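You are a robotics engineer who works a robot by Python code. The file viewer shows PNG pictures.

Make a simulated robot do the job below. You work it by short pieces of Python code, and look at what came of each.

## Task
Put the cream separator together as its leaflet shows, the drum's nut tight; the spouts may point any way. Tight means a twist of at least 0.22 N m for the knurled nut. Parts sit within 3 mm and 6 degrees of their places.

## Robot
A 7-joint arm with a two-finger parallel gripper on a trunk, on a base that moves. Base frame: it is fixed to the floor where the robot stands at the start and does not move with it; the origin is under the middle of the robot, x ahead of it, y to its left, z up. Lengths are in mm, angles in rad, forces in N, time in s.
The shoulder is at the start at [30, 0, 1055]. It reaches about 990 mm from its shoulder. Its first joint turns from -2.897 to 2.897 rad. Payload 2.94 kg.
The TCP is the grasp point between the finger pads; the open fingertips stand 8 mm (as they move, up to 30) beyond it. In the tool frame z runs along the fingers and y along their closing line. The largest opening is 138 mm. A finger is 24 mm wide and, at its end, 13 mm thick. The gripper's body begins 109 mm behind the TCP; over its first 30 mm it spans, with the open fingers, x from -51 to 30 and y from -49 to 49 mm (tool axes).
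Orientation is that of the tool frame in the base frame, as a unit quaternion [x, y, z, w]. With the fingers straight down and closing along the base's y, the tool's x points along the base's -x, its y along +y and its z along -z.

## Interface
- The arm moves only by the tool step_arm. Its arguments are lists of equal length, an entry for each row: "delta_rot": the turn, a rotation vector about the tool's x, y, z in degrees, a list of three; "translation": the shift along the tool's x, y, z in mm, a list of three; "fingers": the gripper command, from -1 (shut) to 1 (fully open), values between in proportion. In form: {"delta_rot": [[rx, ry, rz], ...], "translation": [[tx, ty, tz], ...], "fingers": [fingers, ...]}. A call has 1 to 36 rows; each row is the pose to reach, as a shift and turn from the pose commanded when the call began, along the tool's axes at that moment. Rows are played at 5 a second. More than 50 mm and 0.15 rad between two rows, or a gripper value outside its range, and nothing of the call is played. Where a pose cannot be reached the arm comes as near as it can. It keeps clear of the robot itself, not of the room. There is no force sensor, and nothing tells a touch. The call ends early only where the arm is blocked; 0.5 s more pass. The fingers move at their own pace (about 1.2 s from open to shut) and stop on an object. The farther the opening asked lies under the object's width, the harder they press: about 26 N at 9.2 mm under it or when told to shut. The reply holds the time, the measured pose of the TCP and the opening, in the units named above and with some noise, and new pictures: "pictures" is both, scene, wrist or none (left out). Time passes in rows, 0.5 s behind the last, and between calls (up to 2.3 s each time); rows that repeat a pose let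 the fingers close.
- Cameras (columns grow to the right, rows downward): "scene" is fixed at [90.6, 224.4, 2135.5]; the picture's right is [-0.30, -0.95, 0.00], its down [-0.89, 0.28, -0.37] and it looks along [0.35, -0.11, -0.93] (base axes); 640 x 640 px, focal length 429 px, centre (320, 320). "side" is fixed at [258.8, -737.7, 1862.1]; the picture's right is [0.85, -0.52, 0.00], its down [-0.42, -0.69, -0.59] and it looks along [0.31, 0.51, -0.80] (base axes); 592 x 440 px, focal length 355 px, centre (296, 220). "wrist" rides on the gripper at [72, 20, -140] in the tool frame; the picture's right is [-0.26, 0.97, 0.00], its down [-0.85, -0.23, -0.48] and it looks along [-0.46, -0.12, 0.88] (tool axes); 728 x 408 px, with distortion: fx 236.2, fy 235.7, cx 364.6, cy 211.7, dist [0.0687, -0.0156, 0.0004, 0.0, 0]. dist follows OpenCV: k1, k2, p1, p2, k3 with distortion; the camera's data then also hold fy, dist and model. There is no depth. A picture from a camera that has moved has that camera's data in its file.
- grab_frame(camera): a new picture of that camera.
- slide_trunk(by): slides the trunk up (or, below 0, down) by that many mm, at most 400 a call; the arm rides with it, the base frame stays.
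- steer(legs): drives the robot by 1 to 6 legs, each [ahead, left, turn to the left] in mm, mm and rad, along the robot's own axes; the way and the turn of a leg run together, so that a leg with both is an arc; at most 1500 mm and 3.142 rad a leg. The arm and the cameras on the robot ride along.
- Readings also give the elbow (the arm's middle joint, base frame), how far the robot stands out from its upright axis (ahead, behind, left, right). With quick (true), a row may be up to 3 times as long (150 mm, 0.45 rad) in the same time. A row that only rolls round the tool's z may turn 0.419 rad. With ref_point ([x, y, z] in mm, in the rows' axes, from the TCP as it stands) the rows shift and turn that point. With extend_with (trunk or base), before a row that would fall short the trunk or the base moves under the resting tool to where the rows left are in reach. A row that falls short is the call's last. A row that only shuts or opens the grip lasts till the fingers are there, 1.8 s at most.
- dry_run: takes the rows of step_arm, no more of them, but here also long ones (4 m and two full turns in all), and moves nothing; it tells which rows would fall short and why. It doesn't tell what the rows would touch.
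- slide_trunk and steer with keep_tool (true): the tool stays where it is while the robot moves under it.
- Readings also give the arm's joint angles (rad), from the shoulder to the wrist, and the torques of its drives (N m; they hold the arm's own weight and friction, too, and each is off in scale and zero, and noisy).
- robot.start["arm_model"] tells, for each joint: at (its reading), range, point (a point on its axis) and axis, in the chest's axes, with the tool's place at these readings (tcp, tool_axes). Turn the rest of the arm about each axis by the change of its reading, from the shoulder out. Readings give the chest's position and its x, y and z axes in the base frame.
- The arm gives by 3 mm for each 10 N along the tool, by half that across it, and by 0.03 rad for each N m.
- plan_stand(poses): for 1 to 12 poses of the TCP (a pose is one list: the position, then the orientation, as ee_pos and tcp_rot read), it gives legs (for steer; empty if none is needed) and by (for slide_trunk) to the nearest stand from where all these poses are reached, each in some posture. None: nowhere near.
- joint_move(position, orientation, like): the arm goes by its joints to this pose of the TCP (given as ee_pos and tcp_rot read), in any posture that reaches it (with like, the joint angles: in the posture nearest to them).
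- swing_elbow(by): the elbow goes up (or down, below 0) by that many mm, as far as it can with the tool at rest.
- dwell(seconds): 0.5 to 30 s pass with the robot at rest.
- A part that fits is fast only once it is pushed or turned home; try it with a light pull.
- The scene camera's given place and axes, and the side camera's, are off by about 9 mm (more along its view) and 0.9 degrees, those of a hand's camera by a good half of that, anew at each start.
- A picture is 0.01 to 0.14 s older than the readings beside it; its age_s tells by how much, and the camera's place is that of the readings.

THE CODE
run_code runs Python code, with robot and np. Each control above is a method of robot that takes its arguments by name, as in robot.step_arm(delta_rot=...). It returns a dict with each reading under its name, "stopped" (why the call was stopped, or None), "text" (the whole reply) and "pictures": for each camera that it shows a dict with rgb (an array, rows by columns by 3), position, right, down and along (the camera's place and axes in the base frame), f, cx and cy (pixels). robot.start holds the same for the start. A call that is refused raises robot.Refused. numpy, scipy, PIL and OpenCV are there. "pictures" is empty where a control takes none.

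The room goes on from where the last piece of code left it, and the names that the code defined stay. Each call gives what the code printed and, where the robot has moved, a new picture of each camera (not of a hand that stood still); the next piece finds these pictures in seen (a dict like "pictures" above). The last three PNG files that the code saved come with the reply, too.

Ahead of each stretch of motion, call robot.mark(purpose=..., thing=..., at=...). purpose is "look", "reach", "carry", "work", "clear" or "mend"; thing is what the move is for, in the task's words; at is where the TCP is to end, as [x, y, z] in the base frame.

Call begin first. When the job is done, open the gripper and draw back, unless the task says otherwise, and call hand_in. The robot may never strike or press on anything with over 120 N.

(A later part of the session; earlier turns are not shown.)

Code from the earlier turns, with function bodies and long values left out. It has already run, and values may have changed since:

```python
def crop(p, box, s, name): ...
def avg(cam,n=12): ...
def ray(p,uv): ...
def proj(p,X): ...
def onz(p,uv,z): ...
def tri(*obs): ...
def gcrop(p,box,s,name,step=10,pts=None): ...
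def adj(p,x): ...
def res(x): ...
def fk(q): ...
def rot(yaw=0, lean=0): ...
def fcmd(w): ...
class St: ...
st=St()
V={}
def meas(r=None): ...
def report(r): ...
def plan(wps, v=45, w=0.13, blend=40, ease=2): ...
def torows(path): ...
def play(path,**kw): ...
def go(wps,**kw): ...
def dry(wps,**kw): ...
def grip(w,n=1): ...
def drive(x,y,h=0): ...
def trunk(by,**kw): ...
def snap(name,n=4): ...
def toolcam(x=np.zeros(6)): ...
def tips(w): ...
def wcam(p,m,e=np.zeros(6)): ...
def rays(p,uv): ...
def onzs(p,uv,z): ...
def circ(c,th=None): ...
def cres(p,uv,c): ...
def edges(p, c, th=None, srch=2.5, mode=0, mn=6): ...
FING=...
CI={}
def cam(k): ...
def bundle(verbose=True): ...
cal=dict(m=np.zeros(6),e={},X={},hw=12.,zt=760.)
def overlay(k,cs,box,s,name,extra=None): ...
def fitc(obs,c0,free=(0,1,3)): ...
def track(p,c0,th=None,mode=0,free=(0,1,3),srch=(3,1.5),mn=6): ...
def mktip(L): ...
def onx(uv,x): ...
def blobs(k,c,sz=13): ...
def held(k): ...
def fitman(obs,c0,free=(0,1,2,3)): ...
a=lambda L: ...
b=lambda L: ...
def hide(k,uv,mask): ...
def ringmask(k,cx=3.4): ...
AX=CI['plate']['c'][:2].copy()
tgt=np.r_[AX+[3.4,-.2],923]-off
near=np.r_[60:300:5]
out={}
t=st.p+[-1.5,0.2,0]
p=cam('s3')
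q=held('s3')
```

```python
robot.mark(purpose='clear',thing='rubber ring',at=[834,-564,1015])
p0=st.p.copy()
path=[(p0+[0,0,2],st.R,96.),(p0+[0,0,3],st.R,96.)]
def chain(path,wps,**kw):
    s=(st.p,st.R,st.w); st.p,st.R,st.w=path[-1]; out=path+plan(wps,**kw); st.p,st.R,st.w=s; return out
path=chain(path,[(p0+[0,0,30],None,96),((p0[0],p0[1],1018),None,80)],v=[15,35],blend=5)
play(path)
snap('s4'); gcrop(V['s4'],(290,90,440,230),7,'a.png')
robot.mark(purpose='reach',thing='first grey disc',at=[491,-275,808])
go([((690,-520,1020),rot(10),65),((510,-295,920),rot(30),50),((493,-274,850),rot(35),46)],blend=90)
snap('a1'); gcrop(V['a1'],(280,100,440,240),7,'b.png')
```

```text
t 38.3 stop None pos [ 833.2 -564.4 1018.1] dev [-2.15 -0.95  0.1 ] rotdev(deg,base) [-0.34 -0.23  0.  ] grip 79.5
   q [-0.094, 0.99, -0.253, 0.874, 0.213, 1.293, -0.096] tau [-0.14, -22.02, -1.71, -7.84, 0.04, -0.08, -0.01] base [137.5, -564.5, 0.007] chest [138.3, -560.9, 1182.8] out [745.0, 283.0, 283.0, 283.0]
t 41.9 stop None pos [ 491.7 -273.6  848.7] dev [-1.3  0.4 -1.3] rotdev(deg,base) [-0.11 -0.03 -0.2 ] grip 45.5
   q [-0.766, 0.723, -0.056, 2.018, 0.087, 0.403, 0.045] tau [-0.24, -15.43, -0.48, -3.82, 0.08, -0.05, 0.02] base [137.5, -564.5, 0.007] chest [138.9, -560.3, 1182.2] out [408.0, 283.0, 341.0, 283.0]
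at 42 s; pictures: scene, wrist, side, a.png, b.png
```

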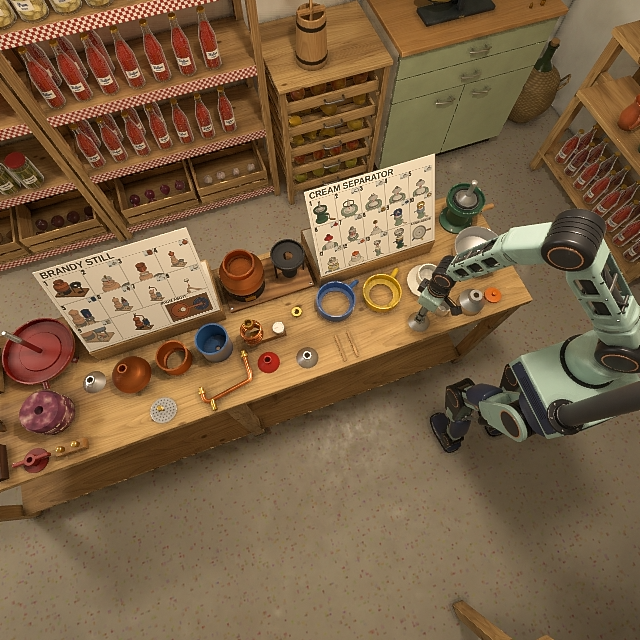

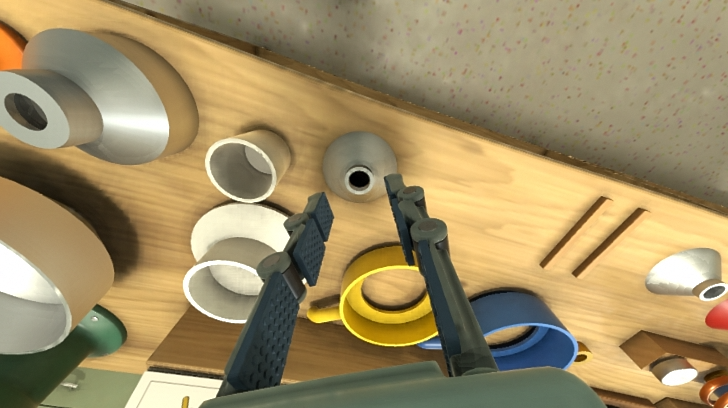

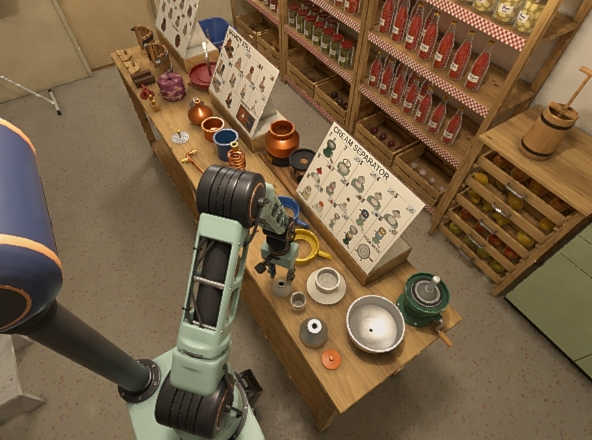

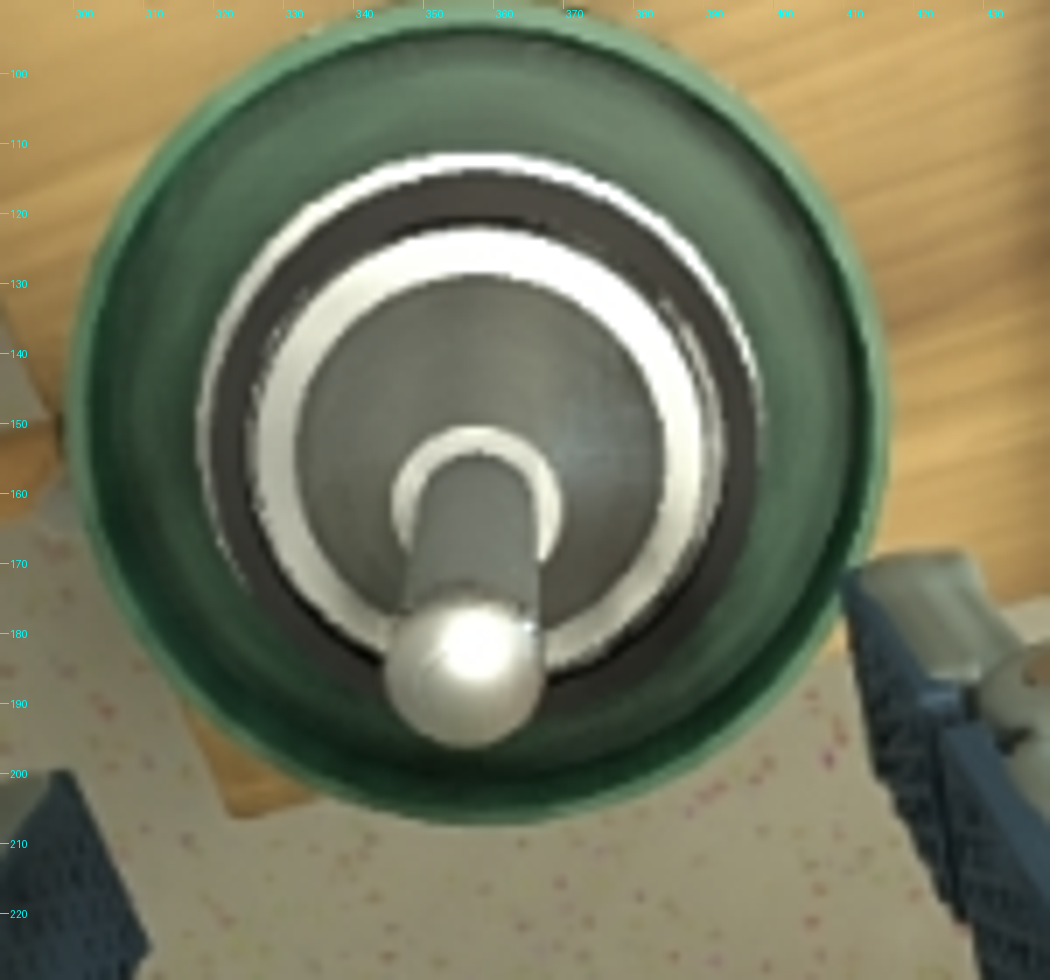

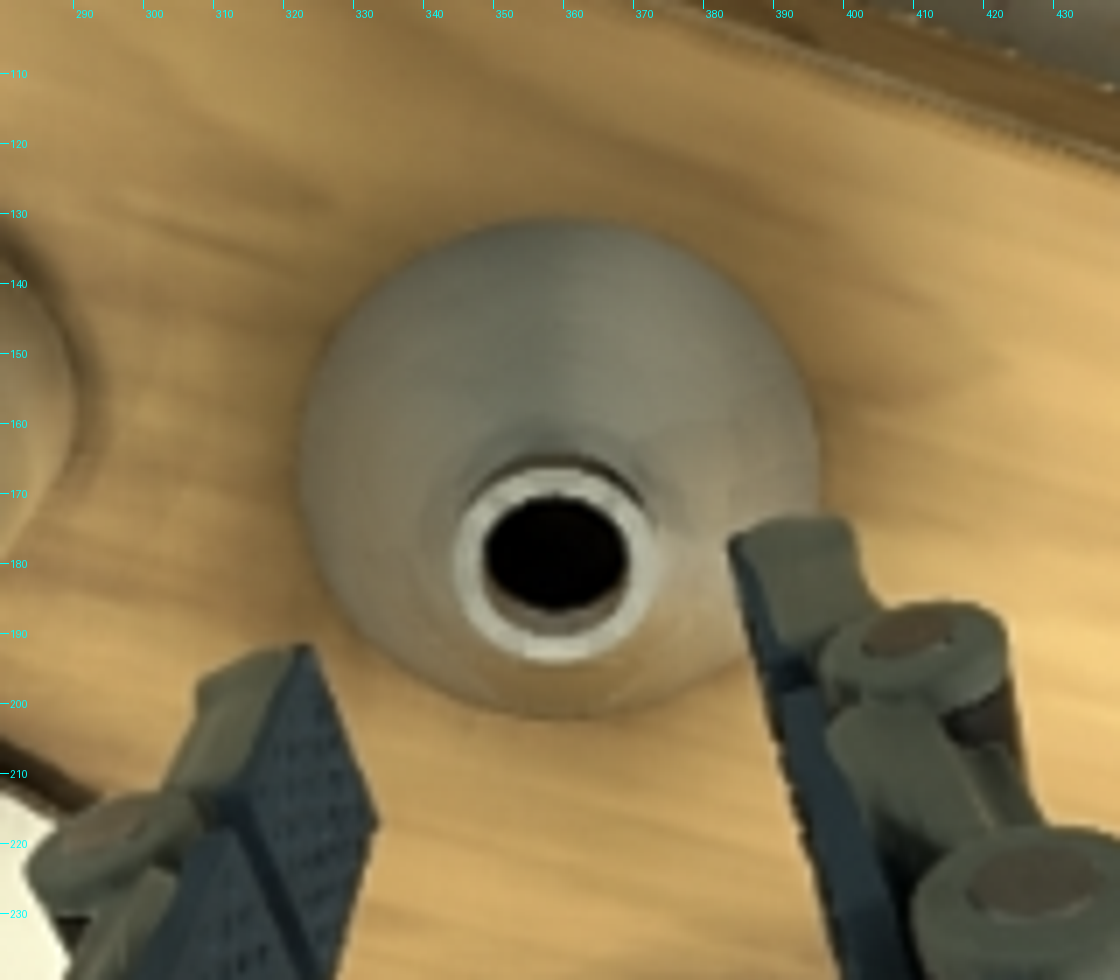

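```python
p=cam('s4')
print('cone0',track(p,CI['cone0']['c'],np.r_[40:320:5],1)[::2]); print('ring out',track(p,[*AX,885,45],np.r_[110:260:5],1,srch=(1.5,1))[::2])
p=cam('a1'); print(p['T'])
print('hole',track(p,[491.3,-275,787,9.6],np.r_[120:310:6],1,srch=(4,2))[::2],'top',track(p,[491.3,-275,787,13],np.r_[0:360:6],-1,srch=(3,2))[::2],'bot',track(p,[491.3,-275,757,37.2],np.r_[130:400:5],0,srch=(4,2),mn=3)[::2])
for k in('r2','r3','r4'):
    p=cam(k); c=CI['dChole']['c']
    ct=track(p,[c[0],c[1],c[2],13],np.r_[-60:110:6],-1,srch=(1.5,1),free=(3,))[0]
    cb=track(p,[c[0],c[1],c[2]-9,ct[3]],np.r_[160:240:4],1,srch=(3,1.5),free=(2,))[0]; print(k,ct,cb)
FING.append((45.5,[(323.3,191.7),(333.8,217.2),(383.3,176.5),(389.5,205.3)]))
T=tips(45.5); print(proj(toolcam(cal['m']),T*[11.7/12,1,1]))
```

```text
cone0 (array([ 829.86, -564.9 ,  890.09,   29.86]), np.float64(0.12681555109540085))
ring out (array([ 831.08, -564.64,  885.  ,   44.65]), np.float64(0.14457565510034676))
[ 492.48 -273.82  849.95]
hole (array([ 491.4 , -273.59,  787.  ,    9.48]), np.float64(0.1377120847334576)) top (array([ 491.58, -273.57,  787.  ,   13.1 ]), np.float64(0.20934297633395593)) bot (array([ 491.61, -273.52,  757.  ,   36.94]), np.float64(0.583653353550347))
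r2 [619.53 810.24 787.14  13.13] [619.53 810.24 780.36  13.13]
r3 [619.53 810.24 787.14  13.01] [619.53 810.24 780.27  13.01]
r4 [619.53 810.24 787.14  13.01] [619.53 810.24 780.23  13.01]
[[324.3  190.92]
 [334.2  216.58]
 [382.63 176.08]
 [389.32 203.38]]
at 42 s; pictures: none, as the robot has not moved
```

```python
def pick(c,k,z,w0,w1,v=14,Rr=None):
    off=cam(k)['T']-st.p; off[2]=0
    t=np.r_[c[:2],z]-off
    path=plan([((t[0],t[1],(z+st.p[2])/2),Rr,w0),(t,None,None)],v=v,blend=8,ease=1)
    path+=[(path[-1][0],path[-1][1],float(w1))]*2
    return play(path)
pick([491.5,-273.6],'a1',810.5,42,17)
snap('a2'); gcrop(V['a2'],(290,130,430,260),7,'a.png')
```

```text
t 44.0 stop None pos [ 491.5 -273.7  812.3] dev [-0.52  0.08  1.8 ] rotdev(deg,base) [-0.14  0.07 -0.2 ] grip 26.0
   q [-0.756, 0.817, -0.044, 1.995, 0.091, 0.332, 0.042] tau [0.38, -16.48, -0.41, -3.65, 0.06, 0.0, -0.03] base [137.5, -564.5, 0.007] chest [138.9, -560.3, 1182.2] out [407.0, 283.0, 340.0, 283.0]
at 44 s; pictures: scene, wrist, side, a.png
```

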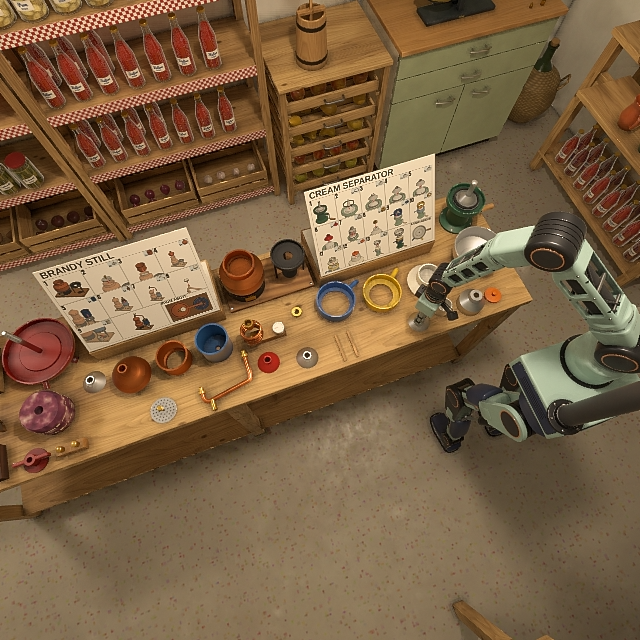

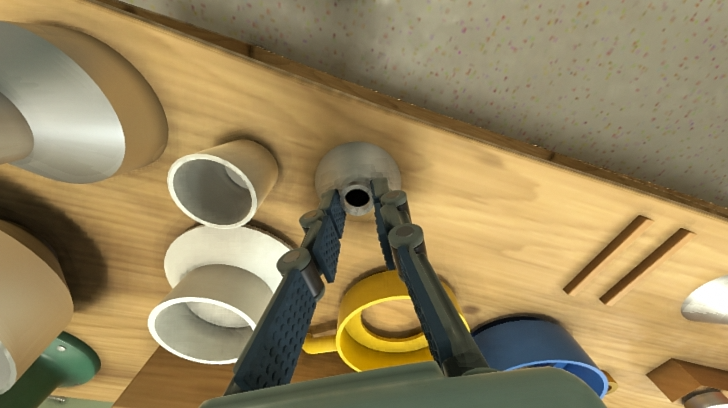

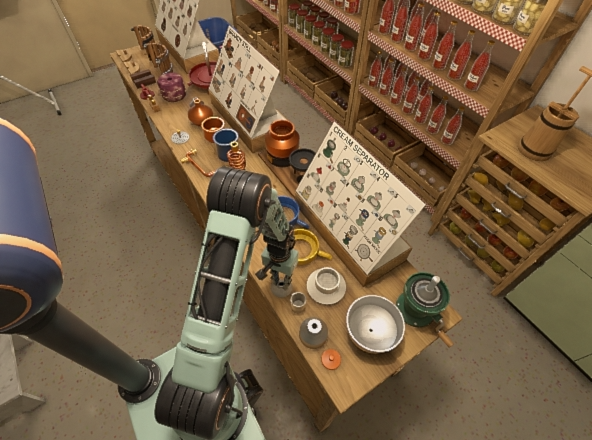

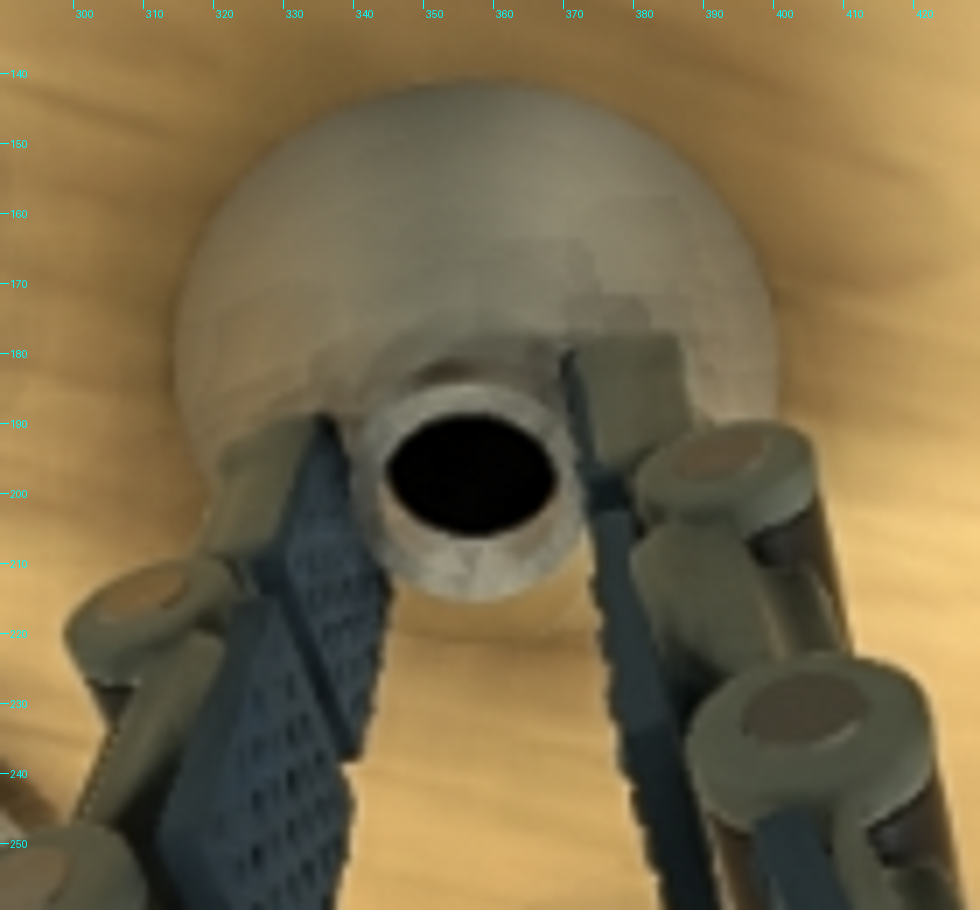

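```python
def hdisc(k,z=24.5,h=30.2,rb=37.1):
    q=held(k)
    a=track(q,[0,0,z,9.55],np.r_[-80:81:5],1,srch=(4,2),free=(0,1))
    b=track(q,[0,0,z+h,rb],np.r_[-85:86:4],0,srch=(4,2),mn=2,free=(0,1))
    b2=fitc([(q,b[1])],b[0],(0,1,2))
    print(k,'hole',a[0],round(a[2],2),'bot',b[0],round(b[2],2),'bot z free',b2[0]); return a[0],b[0]
hdisc('a2')
robot.mark(purpose='carry',thing='first grey disc onto the spindle',at=[831,-565,945])
go([((492,-274,900),rot(33),None),((640,-500,1050),rot(10),None),((832.5,-564,1050),rot(0),None),((832.5,-564,1040),None,None)],blend=70,v=42)
snap('a3'); gcrop(V['a3'],(280,80,440,260),6,'a.png')
hdisc('a3')
def axis(k,pr=True):
    p=cam(k)
    a=track(p,[*AX,888.9,63.0],np.r_[120:260:4],1,srch=(4,2),free=(0,1),mn=3)
    b=track(p,[*AX,885,46.25],np.r_[150:240:4],-1,srch=(4,2),free=(0,1),mn=3)
    if pr: print(k,'T',p['T'],'rim',a[0],len(a[1]),round(a[2],2),'plate',b[0],len(b[1]),round(b[2],2))
    return a[0],b[0]
AX=np.array([830.9,-565.05]); axis('a3')
```

```text
a2 hole [ 0.16 -0.24 24.5   9.55] 0.43 bot [-0.3  -0.32 54.7  37.1 ] 0.34 bot z free [-0.49 -0.49 56.24 37.1 ]
t 47.9 stop None pos [ 831.2 -566.4 1041.2] dev [-1.3 -2.4  1.2] rotdev(deg,base) [-0.11  0.    0.  ] grip 26.0
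   q [-0.098, 0.967, -0.269, 0.855, 0.223, 1.342, -0.101] tau [-0.31, -21.81, -1.75, -8.38, 0.09, -0.01, -0.01] base [137.5, -564.5, 0.007] chest [139.3, -559.9, 1182.3] out [743.0, 283.0, 283.0, 283.0]
a3 hole [ 0.28 -0.25 24.5   9.55] 0.12 bot [ 0.07 -0.24 54.7  37.1 ] 0.28 bot z free [ 0.04 -0.27 54.92 37.1 ]
a3 T [ 831.04 -566.13 1041.16] rim [ 830.37 -566.6   888.9    63.  ] 35 0.1 plate [ 830.43 -566.53  885.     46.25] 23 0.1
at 48 s; pictures: scene, wrist, side, a.png
```

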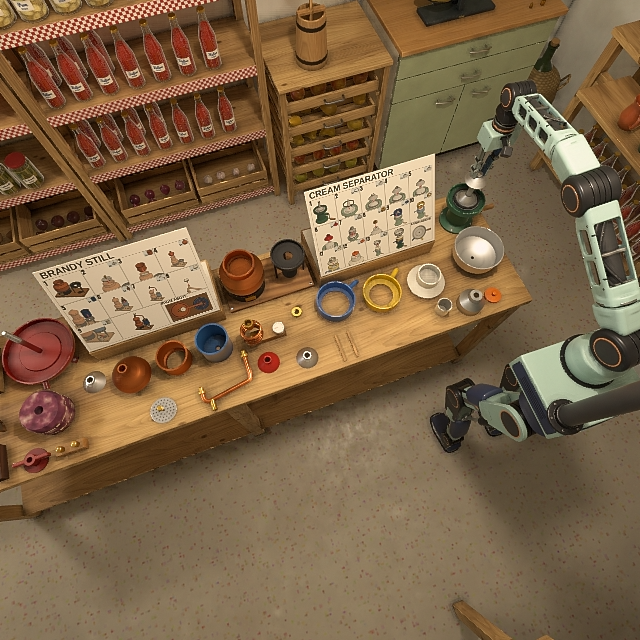

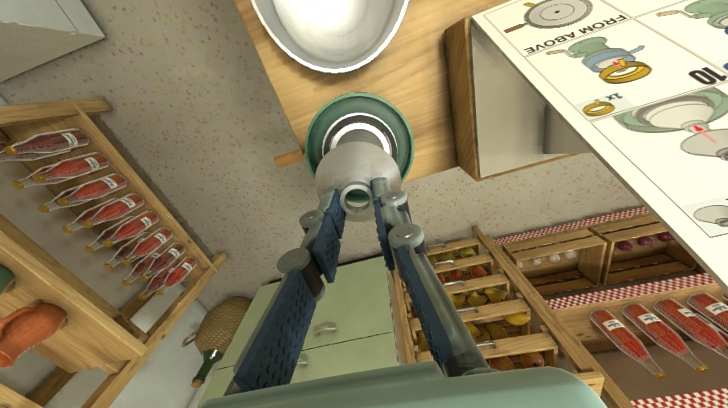

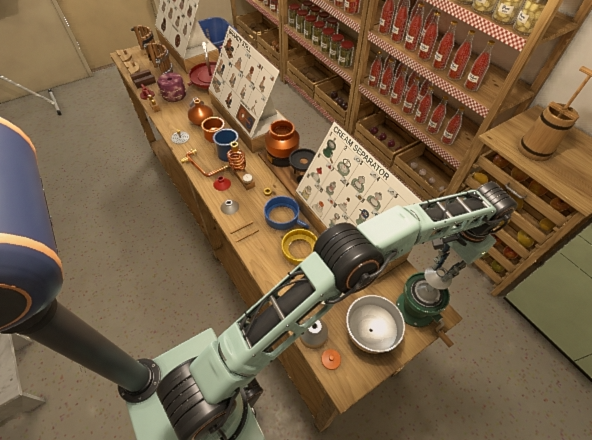

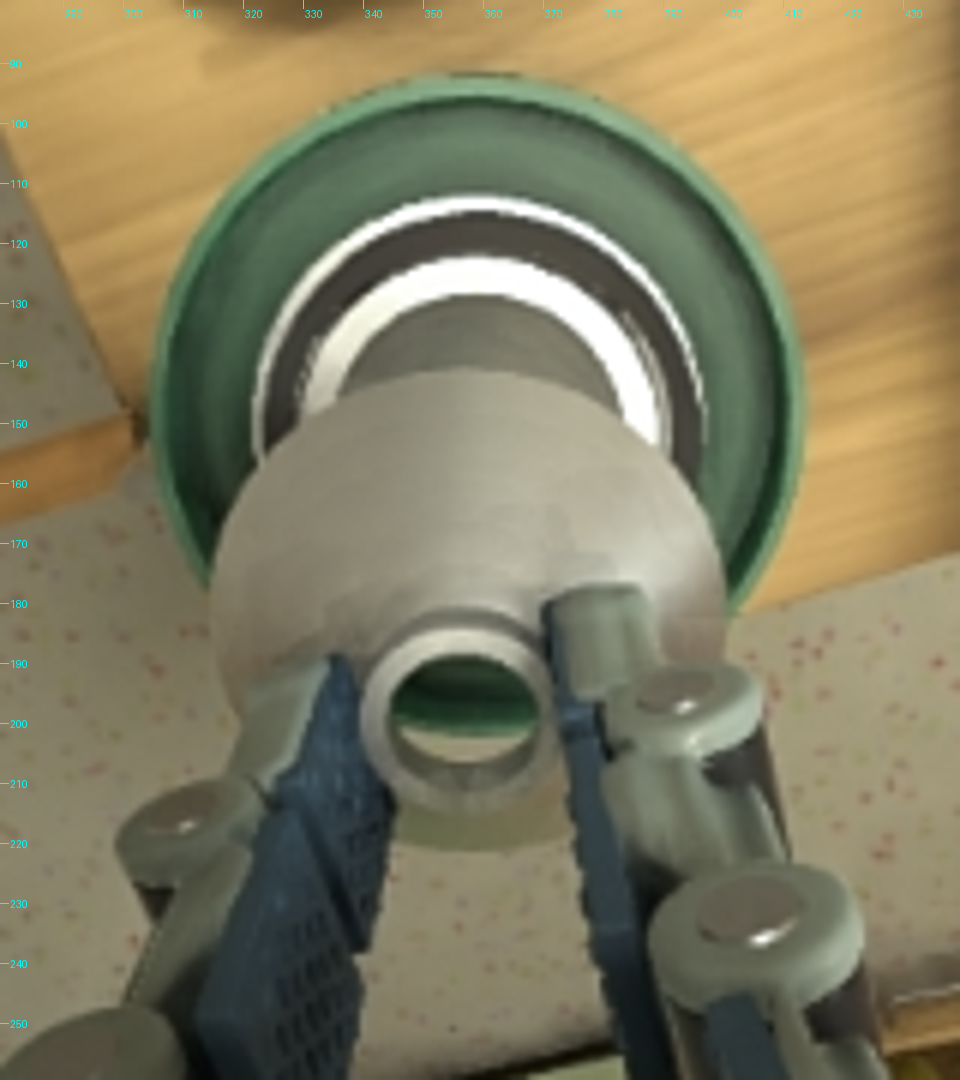

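```python
def dz(): return meas()[0][2]-st.p[2]
t=st.p+[-0.4,-0.15,0]
go([((t[0],t[1],1012),None,None),((t[0],t[1],993),None,None)],v=[14,7],blend=2,ease=1)
snap('a4'); gcrop(V['a4'],(280,100,440,260),5,'a.png'); axis('a4')
if dz()<3:
    go([((t[0],t[1],952),None,None),((t[0],t[1],943),None,None)],v=[14,5],blend=2,ease=1)
    snap('a5'); gcrop(V['a5'],(270,100,450,290),5,'b.png'); axis('a5'); hdisc('a5')
```

```text
t 49.4 stop None pos [ 829.5 -564.1  994.2] dev [-2.6   0.05  1.2 ] rotdev(deg,base) [-0.23  0.11  0.  ] grip 26.0
   q [-0.101, 1.005, -0.258, 0.92, 0.227, 1.241, -0.108] tau [-0.11, -22.93, -1.75, -7.78, 0.08, -0.06, -0.01] base [137.5, -564.5, 0.007] chest [139.5, -559.8, 1182.3] out [742.0, 283.0, 283.0, 283.0]
a4 T [ 830.04 -563.98  994.93] rim [ 830.06 -565.    888.9    63.  ] 35 0.11 plate [ 830.17 -564.95  885.     46.25] 23 0.14
t 50.9 stop None pos [ 830.5 -564.6  946.4] dev [-1.6  -0.45  3.4 ] rotdev(deg,base) [-0.11  0.    0.  ] grip 26.0
   q [-0.096, 1.063, -0.246, 0.946, 0.232, 1.154, -0.112] tau [0.44, -19.58, -1.47, -6.79, 0.04, -0.09, -0.01] base [137.5, -564.5, 0.007] chest [139.0, -559.8, 1182.4] out [743.0, 283.0, 283.0, 283.0]
a5 T [ 831.16 -564.27  946.77] rim [ 830.43 -565.02  888.9    63.  ] 35 0.12 plate [ 830.52 -564.93  885.     46.25] 23 0.13
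a5 hole [ 0.32 -0.26 24.5   9.55] 0.16 bot [ 0.14 -0.3  54.7  37.1 ] 0.56 bot z free [ 0.21 -0.23 54.26 37.1 ]
at 51 s; pictures: scene, wrist, side, a.png, b.png
```

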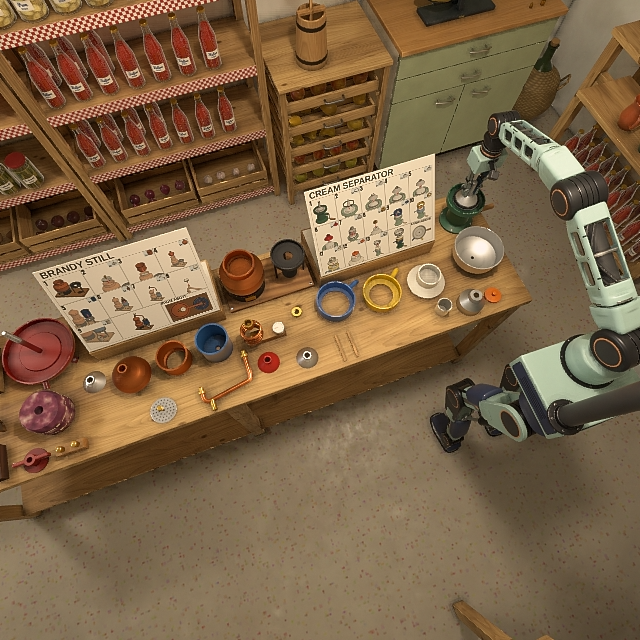

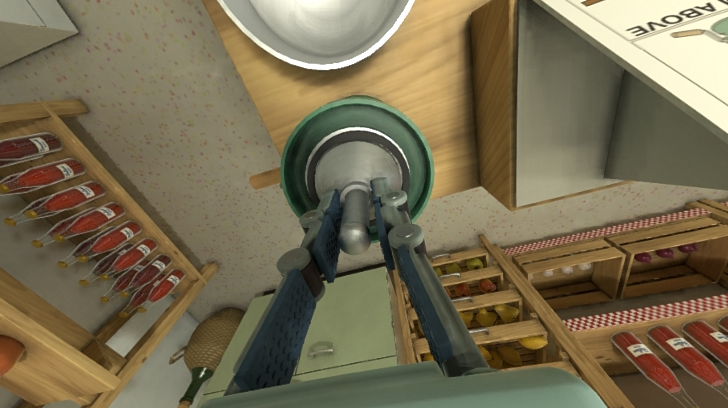

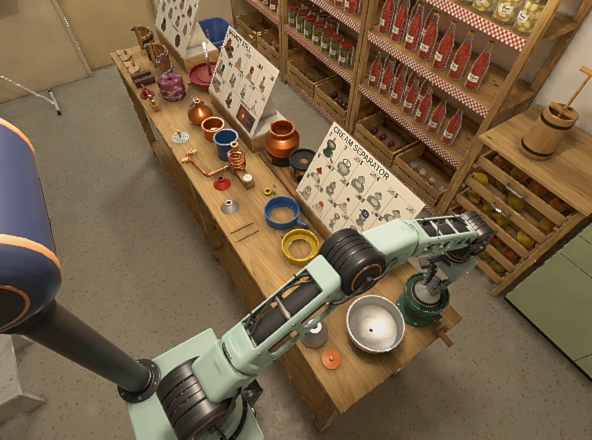

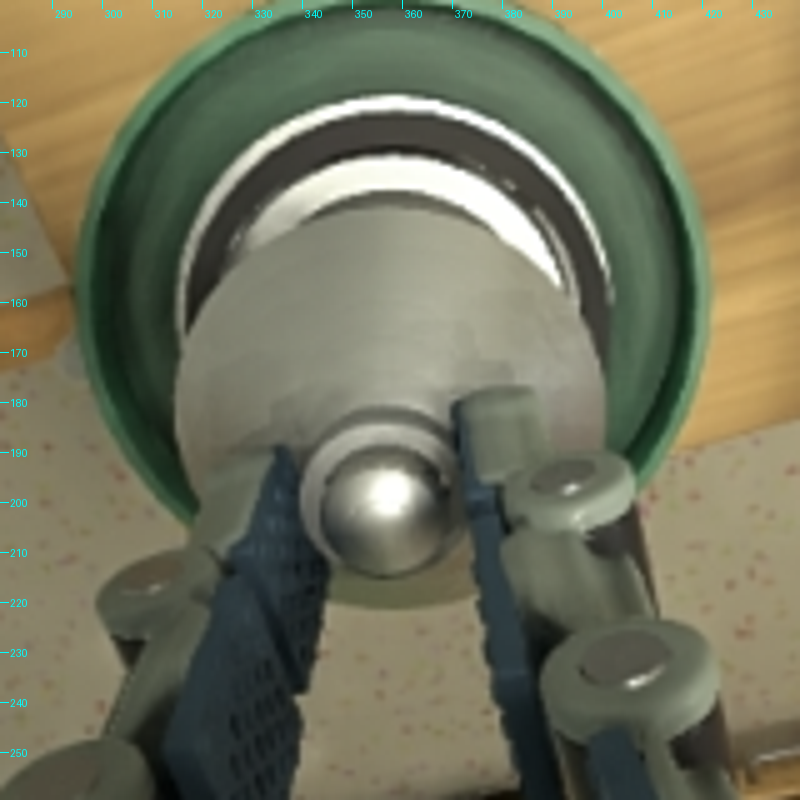

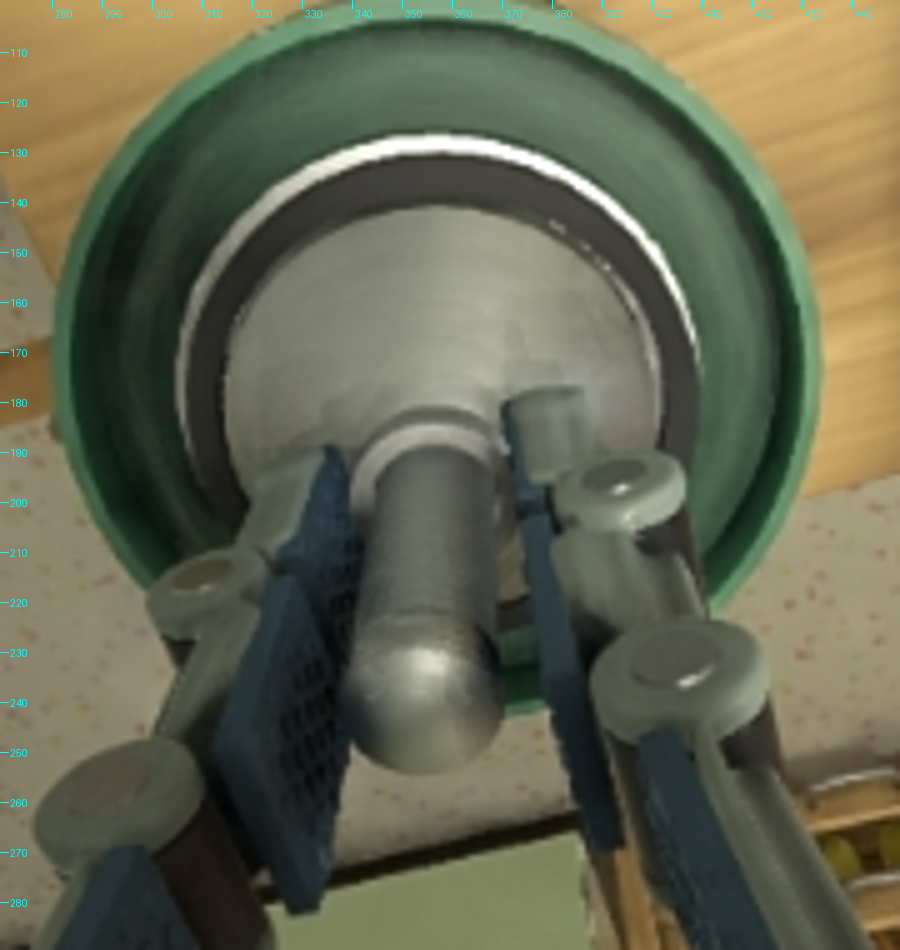

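```python
def leave(w,wps,zup=1018,dz0=2.5,v=45,blend=70):
    p0=st.p.copy()
    path=[(p0+[0,0,dz0*.6],st.R,float(w)),(p0+[0,0,dz0],st.R,float(w))]
    path=chain(path,[((p0[0],p0[1],zup+25),None,w)]+wps,v=[30]+[v]*len(wps),blend=blend)
    return path
def plan2(first,second,**kw): return chain(first,second,**kw)
robot.mark(purpose='clear',thing='first grey disc',at=[831,-565,1020])
p0=st.p.copy()
path=chain([(p0+[0,0,2],st.R,44.),(p0+[0,0,3],st.R,44.)],[((p0[0],p0[1],1016),None,46)],v=28,ease=1)
play(path); snap('a6'); gcrop(V['a6'],(290,90,430,230),6,'a.png')
robot.mark(purpose='reach',thing='second grey disc',at=[485,127,811])
go([((690,-520,1025),rot(12),None),((520,-200,960),rot(40),None),((497,-105,865),rot(50),None)],blend=90)
drive(125,-335)
snap('b1'); gcrop(V['b1'],(280,90,440,240),6,'b.png')
```

```text
t 52.7 stop None pos [ 831.5 -564.2 1016.9] dev [-0.6  -0.05  0.9 ] rotdev(deg,base) [-0.23 -0.23  0.11] grip 45.7
   q [-0.094, 0.979, -0.25, 0.899, 0.213, 1.281, -0.101] tau [-0.05, -21.72, -1.51, -8.24, 0.08, 0.07, -0.02] base [137.5, -564.5, 0.007] chest [139.3, -559.8, 1182.3] out [742.0, 283.0, 283.0, 283.0]
t 56.5 stop None pos [ 495.6 -103.8  867.3] dev [-1.4  1.2  2.3] rotdev(deg,base) [-0.15  0.06 -0.2 ] grip 45.7
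   q [-0.941, 0.906, 0.0, 1.508, 0.0, 0.73, 0.079] tau [0.72, -19.79, 0.13, -5.84, 0.09, -0.03, -0.08] base [137.5, -564.5, 0.007] chest [137.9, -560.2, 1183.2] out [417.0, 283.0, 508.0, 283.0]
t 59.3 stop None pos [483.  127.6 867.3] dev [0. 0. 0.] rotdev(deg,base) [0. 0. 0.] grip 45.7
   q [-0.939, 0.904, 0.0, 1.511, 0.002, 0.726, 0.077] tau [0.28, -19.83, -0.17, -5.99, 0.1, -0.08, 0.0] base [125.9, -331.2, 0.013] chest [126.8, -330.9, 1181.5] out [417.0, 283.0, 507.0, 283.0]
at 59 s; pictures: scene, wrist, side, a.png, b.png
```

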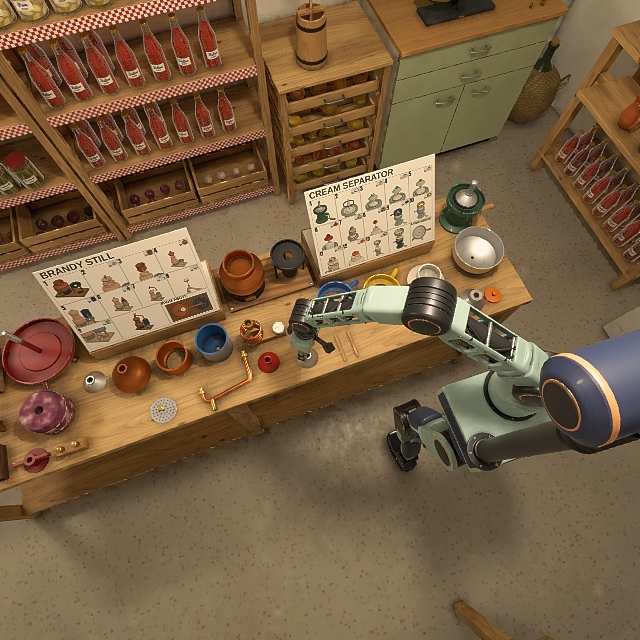

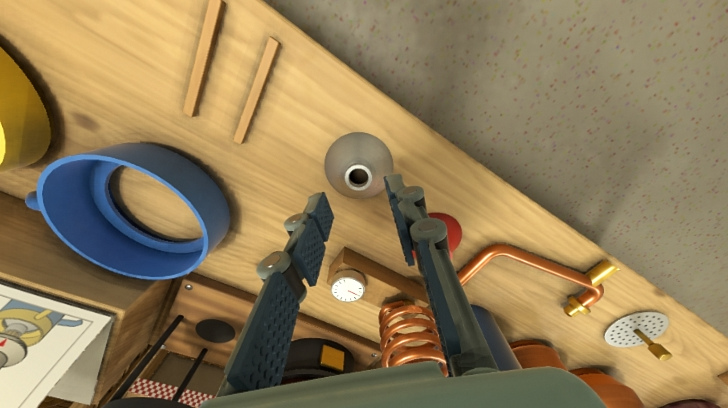

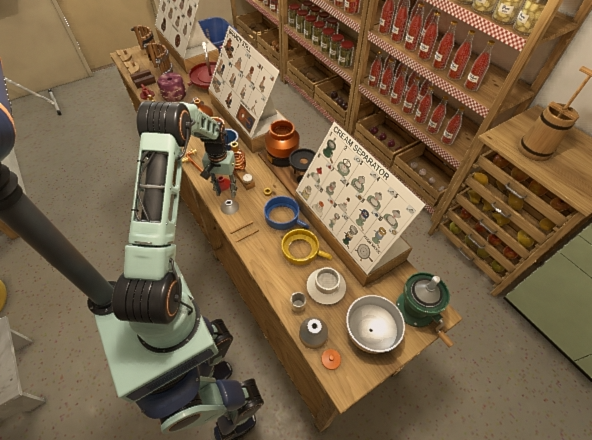

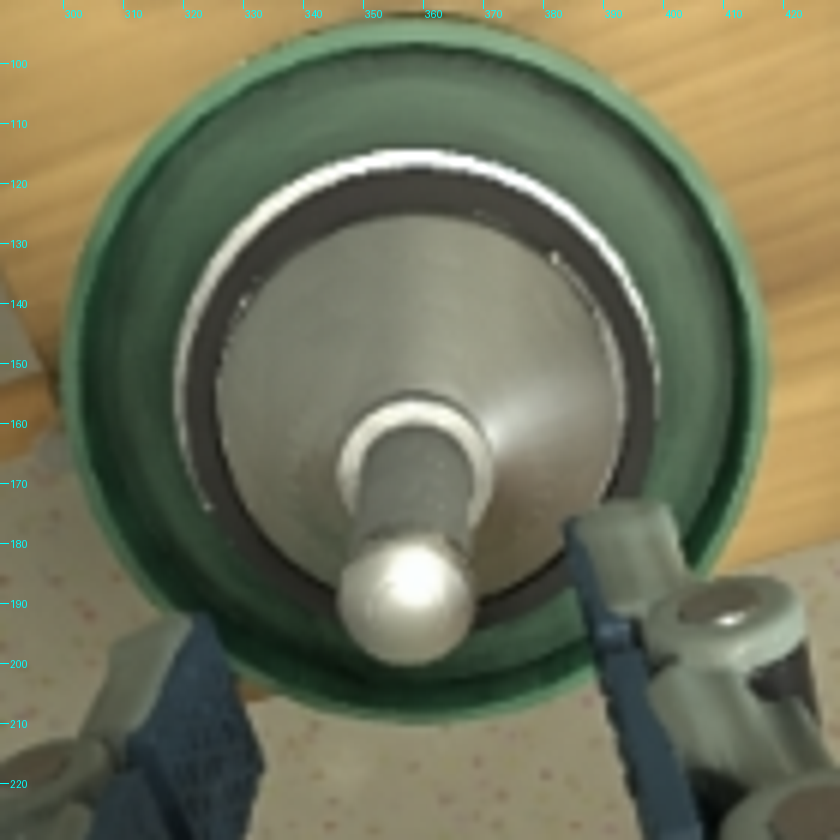

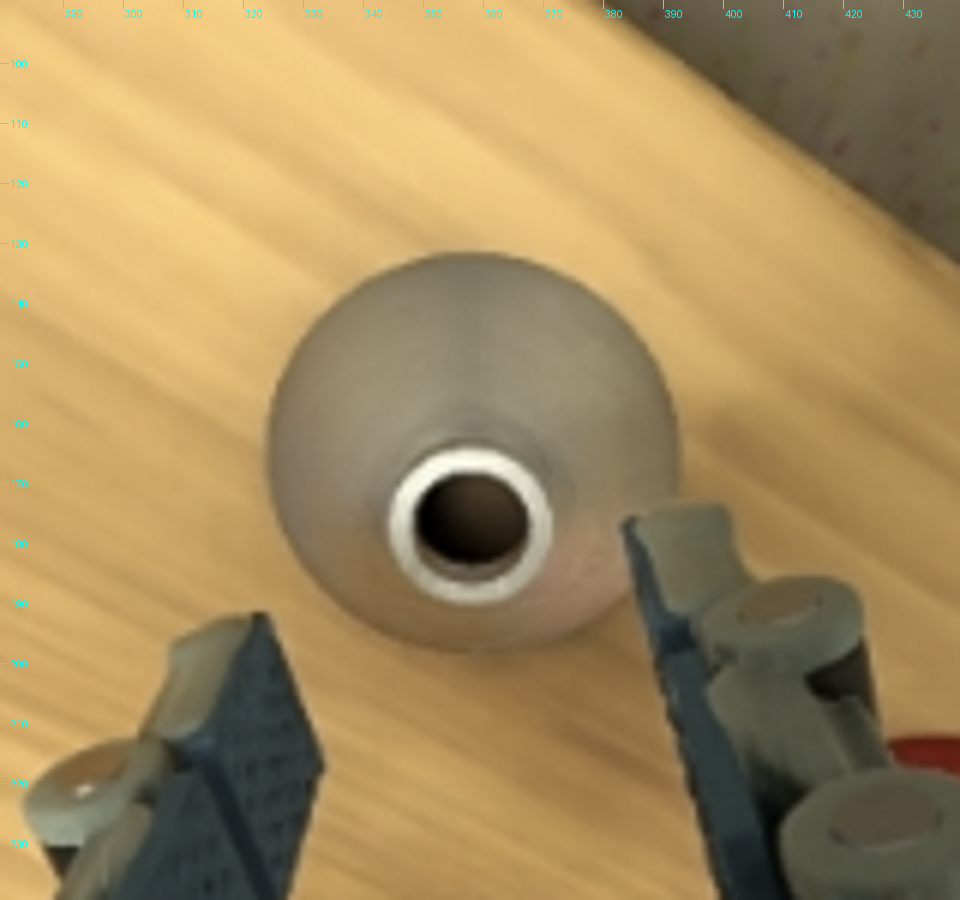

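```python
def tdisc(k,c0,yaw,ztop=787.,rb=37.1):
    p=cam(k); 
    a=track(p,[*c0,ztop,9.55],np.r_[100:261:5]+yaw,1,srch=(5,3,2),free=(0,1,3))
    b=track(p,[*a[0][:2],ztop,13.05],np.r_[0:360:6],-1,srch=(2,1.5))
    c=track(p,[*a[0][:2],757,rb],np.r_[90:271:4]+yaw,0,srch=(3,2),mn=3)
    print(k,'T',p['T'],'hole',a[0],round(a[2],2),'top',b[0],round(b[2],2),'bot',c[0],round(c[2],2)); return (a[0][:2]+b[0][:2]+c[0][:2])/3,max(a[2],b[2])
c,e=tdisc('b1',[485.3,127.2],50)
assert e<.4
pick(c,'b1',811,42,17,v=16)
snap('b2'); gcrop(V['b2'],(290,130,430,260),5,'a.png'); hdisc('b2')
```

```text
b1 T [483.67 127.48 867.14] hole [486.09 128.83 787.     9.39] 0.13 top [486.27 128.86 787.    13.06] 0.1 bot [486.27 128.87 757.    36.99] 0.1
t 61.6 stop None pos [486.  128.9 810.2] dev [ 0.47 -0.07 -0.8 ] rotdev(deg,base) [ 0.15 -0.06 -0.  ] grip 25.2
   q [-0.934, 1.023, 0.003, 1.466, -0.002, 0.651, 0.077] tau [0.18, -18.99, -0.18, -5.24, 0.05, 0.02, -0.02] base [125.9, -330.9, 0.013] chest [126.7, -330.8, 1181.5] out [421.0, 283.0, 509.0, 283.0]
b2 hole [ 0.33 -0.13 24.5   9.55] 0.43 bot [ 0.36 -0.32 54.7  37.1 ] 0.12 bot z free [ 0.37 -0.31 54.62 37.1 ]
at 62 s; pictures: scene, wrist, side, a.png
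```

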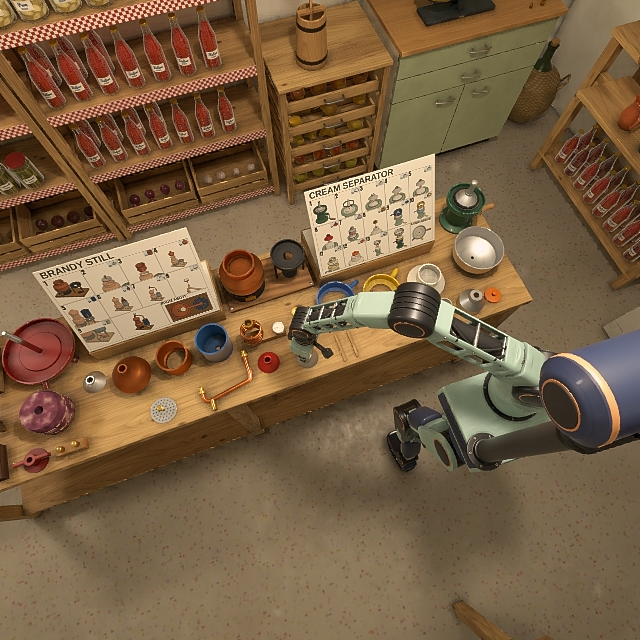

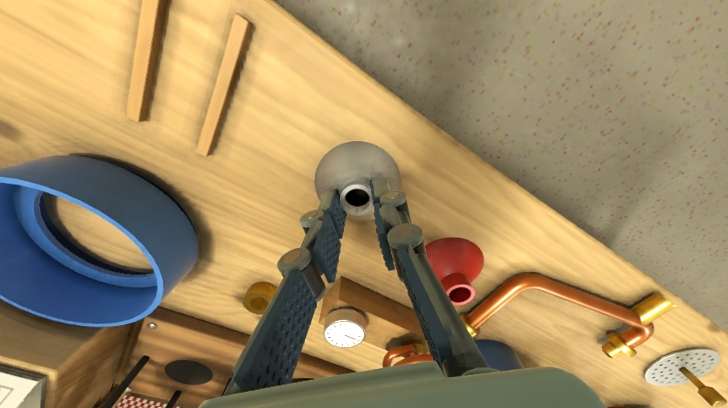

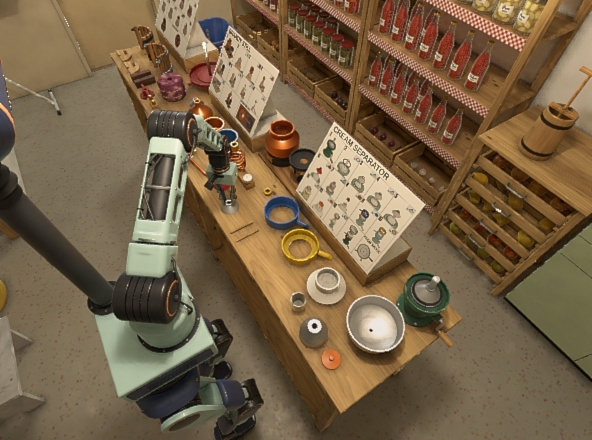

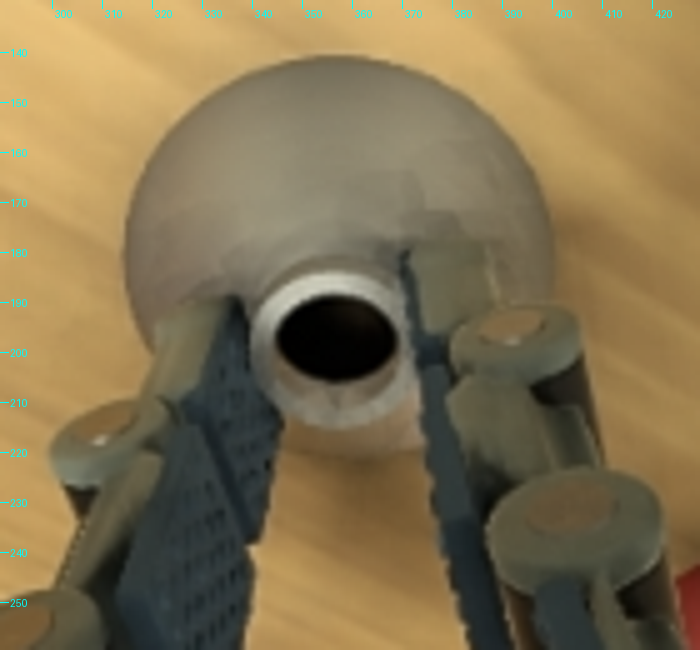

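```python
def align(k,hc,zc):
    # shift that brings the held centre (tool x,y at tool depth zc) over the seen axis
    a,b=axis(k); p=cam(k); X=p['T']+p['RT']@np.array([hc[0],hc[1],zc]); d=(a[:2]+b[:2])/2-X[:2]; print('shift',d); return d
def thread(d,z1,z2,k,ztip=1012):
    t=st.p+[d[0],d[1],0]
    go([((t[0],t[1],ztip),None,None),((t[0],t[1],z1),None,None)],v=[14,7],blend=2,ease=1)
    if dz()-st.dz0>3.5: print('BLOCKED'); snap(k); return False
    go([((t[0],t[1],z2+8),None,None),((t[0],t[1],z2),None,None)],v=[14,5],blend=2,ease=1)
    snap(k); return True
robot.mark(purpose='carry',thing='second grey disc onto the spindle',at=[831,-565,953])
go([((486,129,900),None,None)],v=30,ease=1)
drive(135,-558)
go([((540,-230,1000),rot(35),None),((660,-520,1052),rot(8),None),((831,-565,1050),rot(0),None),((831,-565,1040),None,None)],blend=80,v=44)
snap('b3'); gcrop(V['b3'],(280,80,440,260),5,'a.png')
a,b=hdisc('b3'); d=align('b3',a,28); st.dz0=cam('b3')['T'][2]-st.p[2]
```

```text
t 62.8 stop None pos [485.8 129.9 899.3] dev [-0.2  0.9 -0.7] rotdev(deg,base) [0. 0. 0.] grip 25.2
   q [-0.93, 0.85, 0.009, 1.504, -0.007, 0.787, 0.079] tau [-0.26, -20.25, -0.11, -6.21, 0.06, 0.08, 0.03] base [125.9, -330.9, 0.013] chest [126.9, -330.7, 1181.5] out [421.0, 283.0, 508.0, 283.0]
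t 65.5 stop None pos [ 498.2 -103.6  899.4] dev [0. 0. 0.] rotdev(deg,base) [0. 0. 0.] grip 25.2
   q [-0.93, 0.85, 0.009, 1.504, -0.007, 0.787, 0.079] tau [-0.1, -19.24, -0.62, -6.86, -0.05, 0.1, 0.03] base [131.8, -559.6, -0.006] chest [133.5, -558.0, 1182.0] out [421.0, 283.0, 509.0, 283.0]
t 69.2 stop None pos [ 830.7 -563.6 1039. ] dev [-0.3  1.4 -1. ] rotdev(deg,base) [-0.23  0.23  0.11] grip 25.2
   q [-0.089, 1.0, -0.251, 0.794, 0.211, 1.37, -0.094] tau [-0.32, -22.78, -1.85, -8.03, -0.02, -0.03, -0.05] base [131.8, -559.9, -0.006] chest [133.6, -558.4, 1182.4] out [750.0, 283.0, 283.0, 283.0]
b3 hole [ 0.46 -0.25 24.5   9.55] 0.14 bot [ 0.41 -0.33 54.7  37.1 ] 0.16 bot z free [ 0.44 -0.3  54.46 37.1 ]
b3 T [ 831.54 -563.56 1039.22] rim [ 830.21 -565.13  888.9    63.  ] 35 0.14 plate [ 830.16 -564.95  885.     46.25] 23 0.09
shift [-0.78 -1.2 ]
at 69 s; pictures: scene, wrist, side, a.png
```

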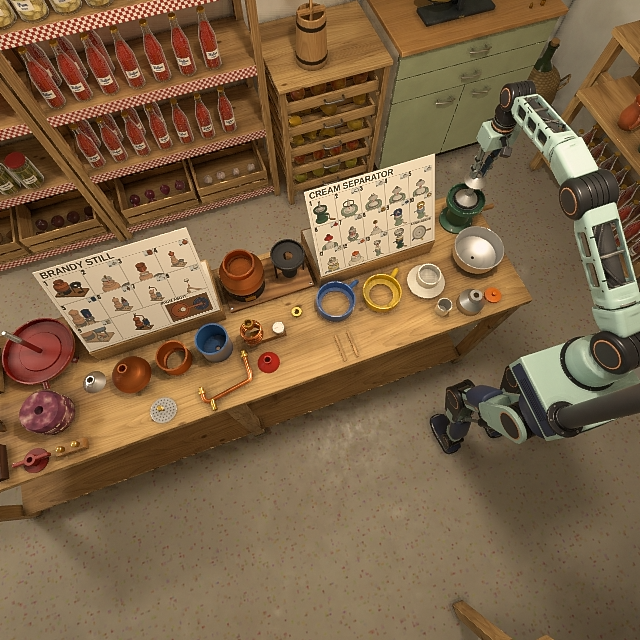

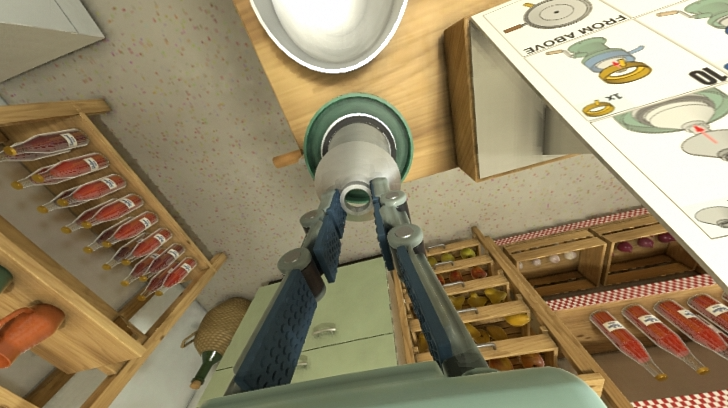

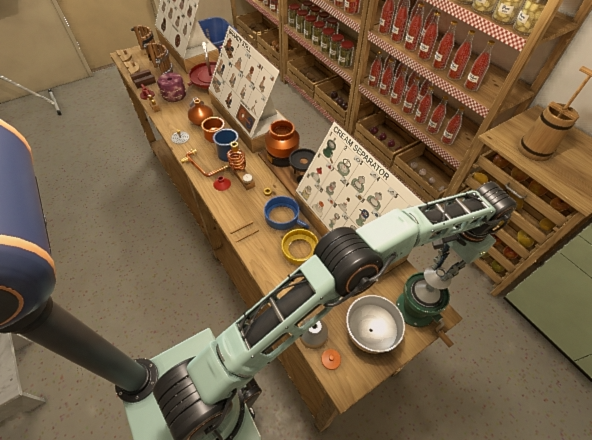

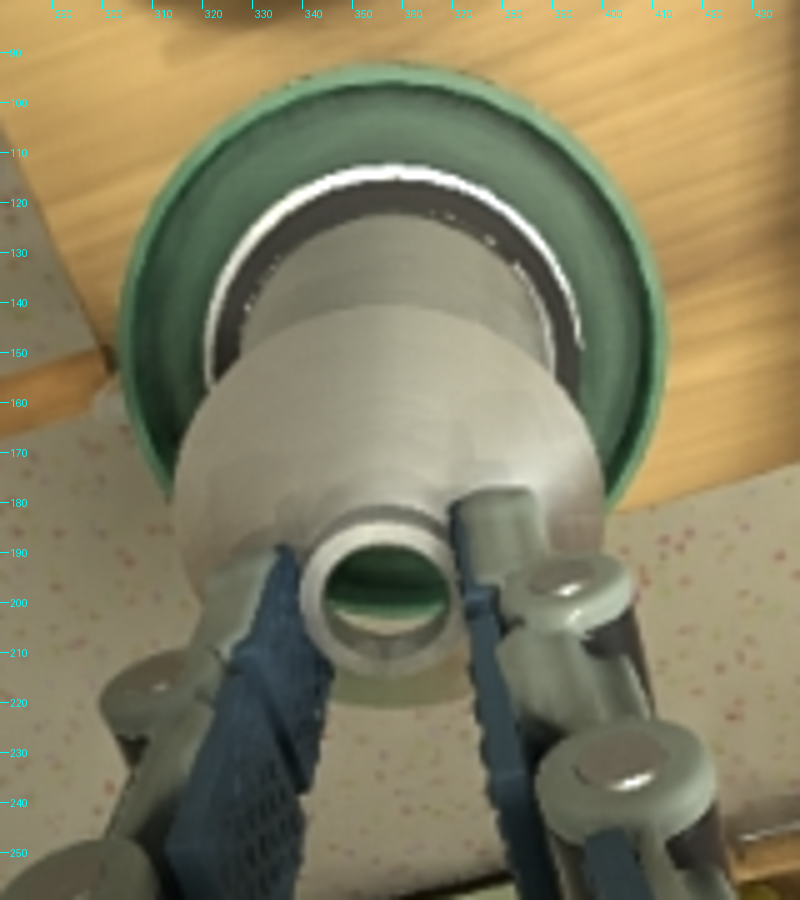

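```python
ok=thread(d,993,954,'b4'); gcrop(V['b4'],(270,100,450,290),5,'a.png'); axis('b4'); hdisc('b4')
```

```text
t 70.8 stop None pos [ 830.5 -564.3  994.5] dev [0.28 1.9  1.5 ] rotdev(deg,base) [-0.11  0.23  0.11] grip 25.2
   q [-0.089, 1.033, -0.241, 0.862, 0.215, 1.269, -0.103] tau [-0.37, -23.28, -1.63, -7.87, 0.09, -0.05, 0.02] base [131.8, -559.9, -0.006] chest [133.6, -558.5, 1182.3] out [749.0, 283.0, 283.0, 283.0]
t 72.0 stop None pos [ 830.8 -565.3  956.7] dev [0.58 0.9  2.7 ] rotdev(deg,base) [-0.11  0.11  0.11] grip 25.2
   q [-0.091, 1.068, -0.234, 0.901, 0.216, 1.194, -0.106] tau [0.3, -20.99, -1.13, -6.54, 0.06, -0.18, -0.05] base [131.8, -559.9, -0.006] chest [133.3, -558.5, 1182.4] out [748.0, 283.0, 283.0, 283.0]
b4 T [ 830.99 -564.97  956.56] rim [ 831.42 -565.54  888.9    63.  ] 35 0.11 plate [ 831.57 -565.53  885.     46.25] 23 0.1
b4 hole [ 0.5  -0.2  24.5   9.55] 0.19 bot [ 0.64 -0.26 54.7  37.1 ] 0.36 bot z free [ 0.85 -0.01 53.38 37.1 ]
at 72 s; pictures: scene, wrist, side, a.png
```

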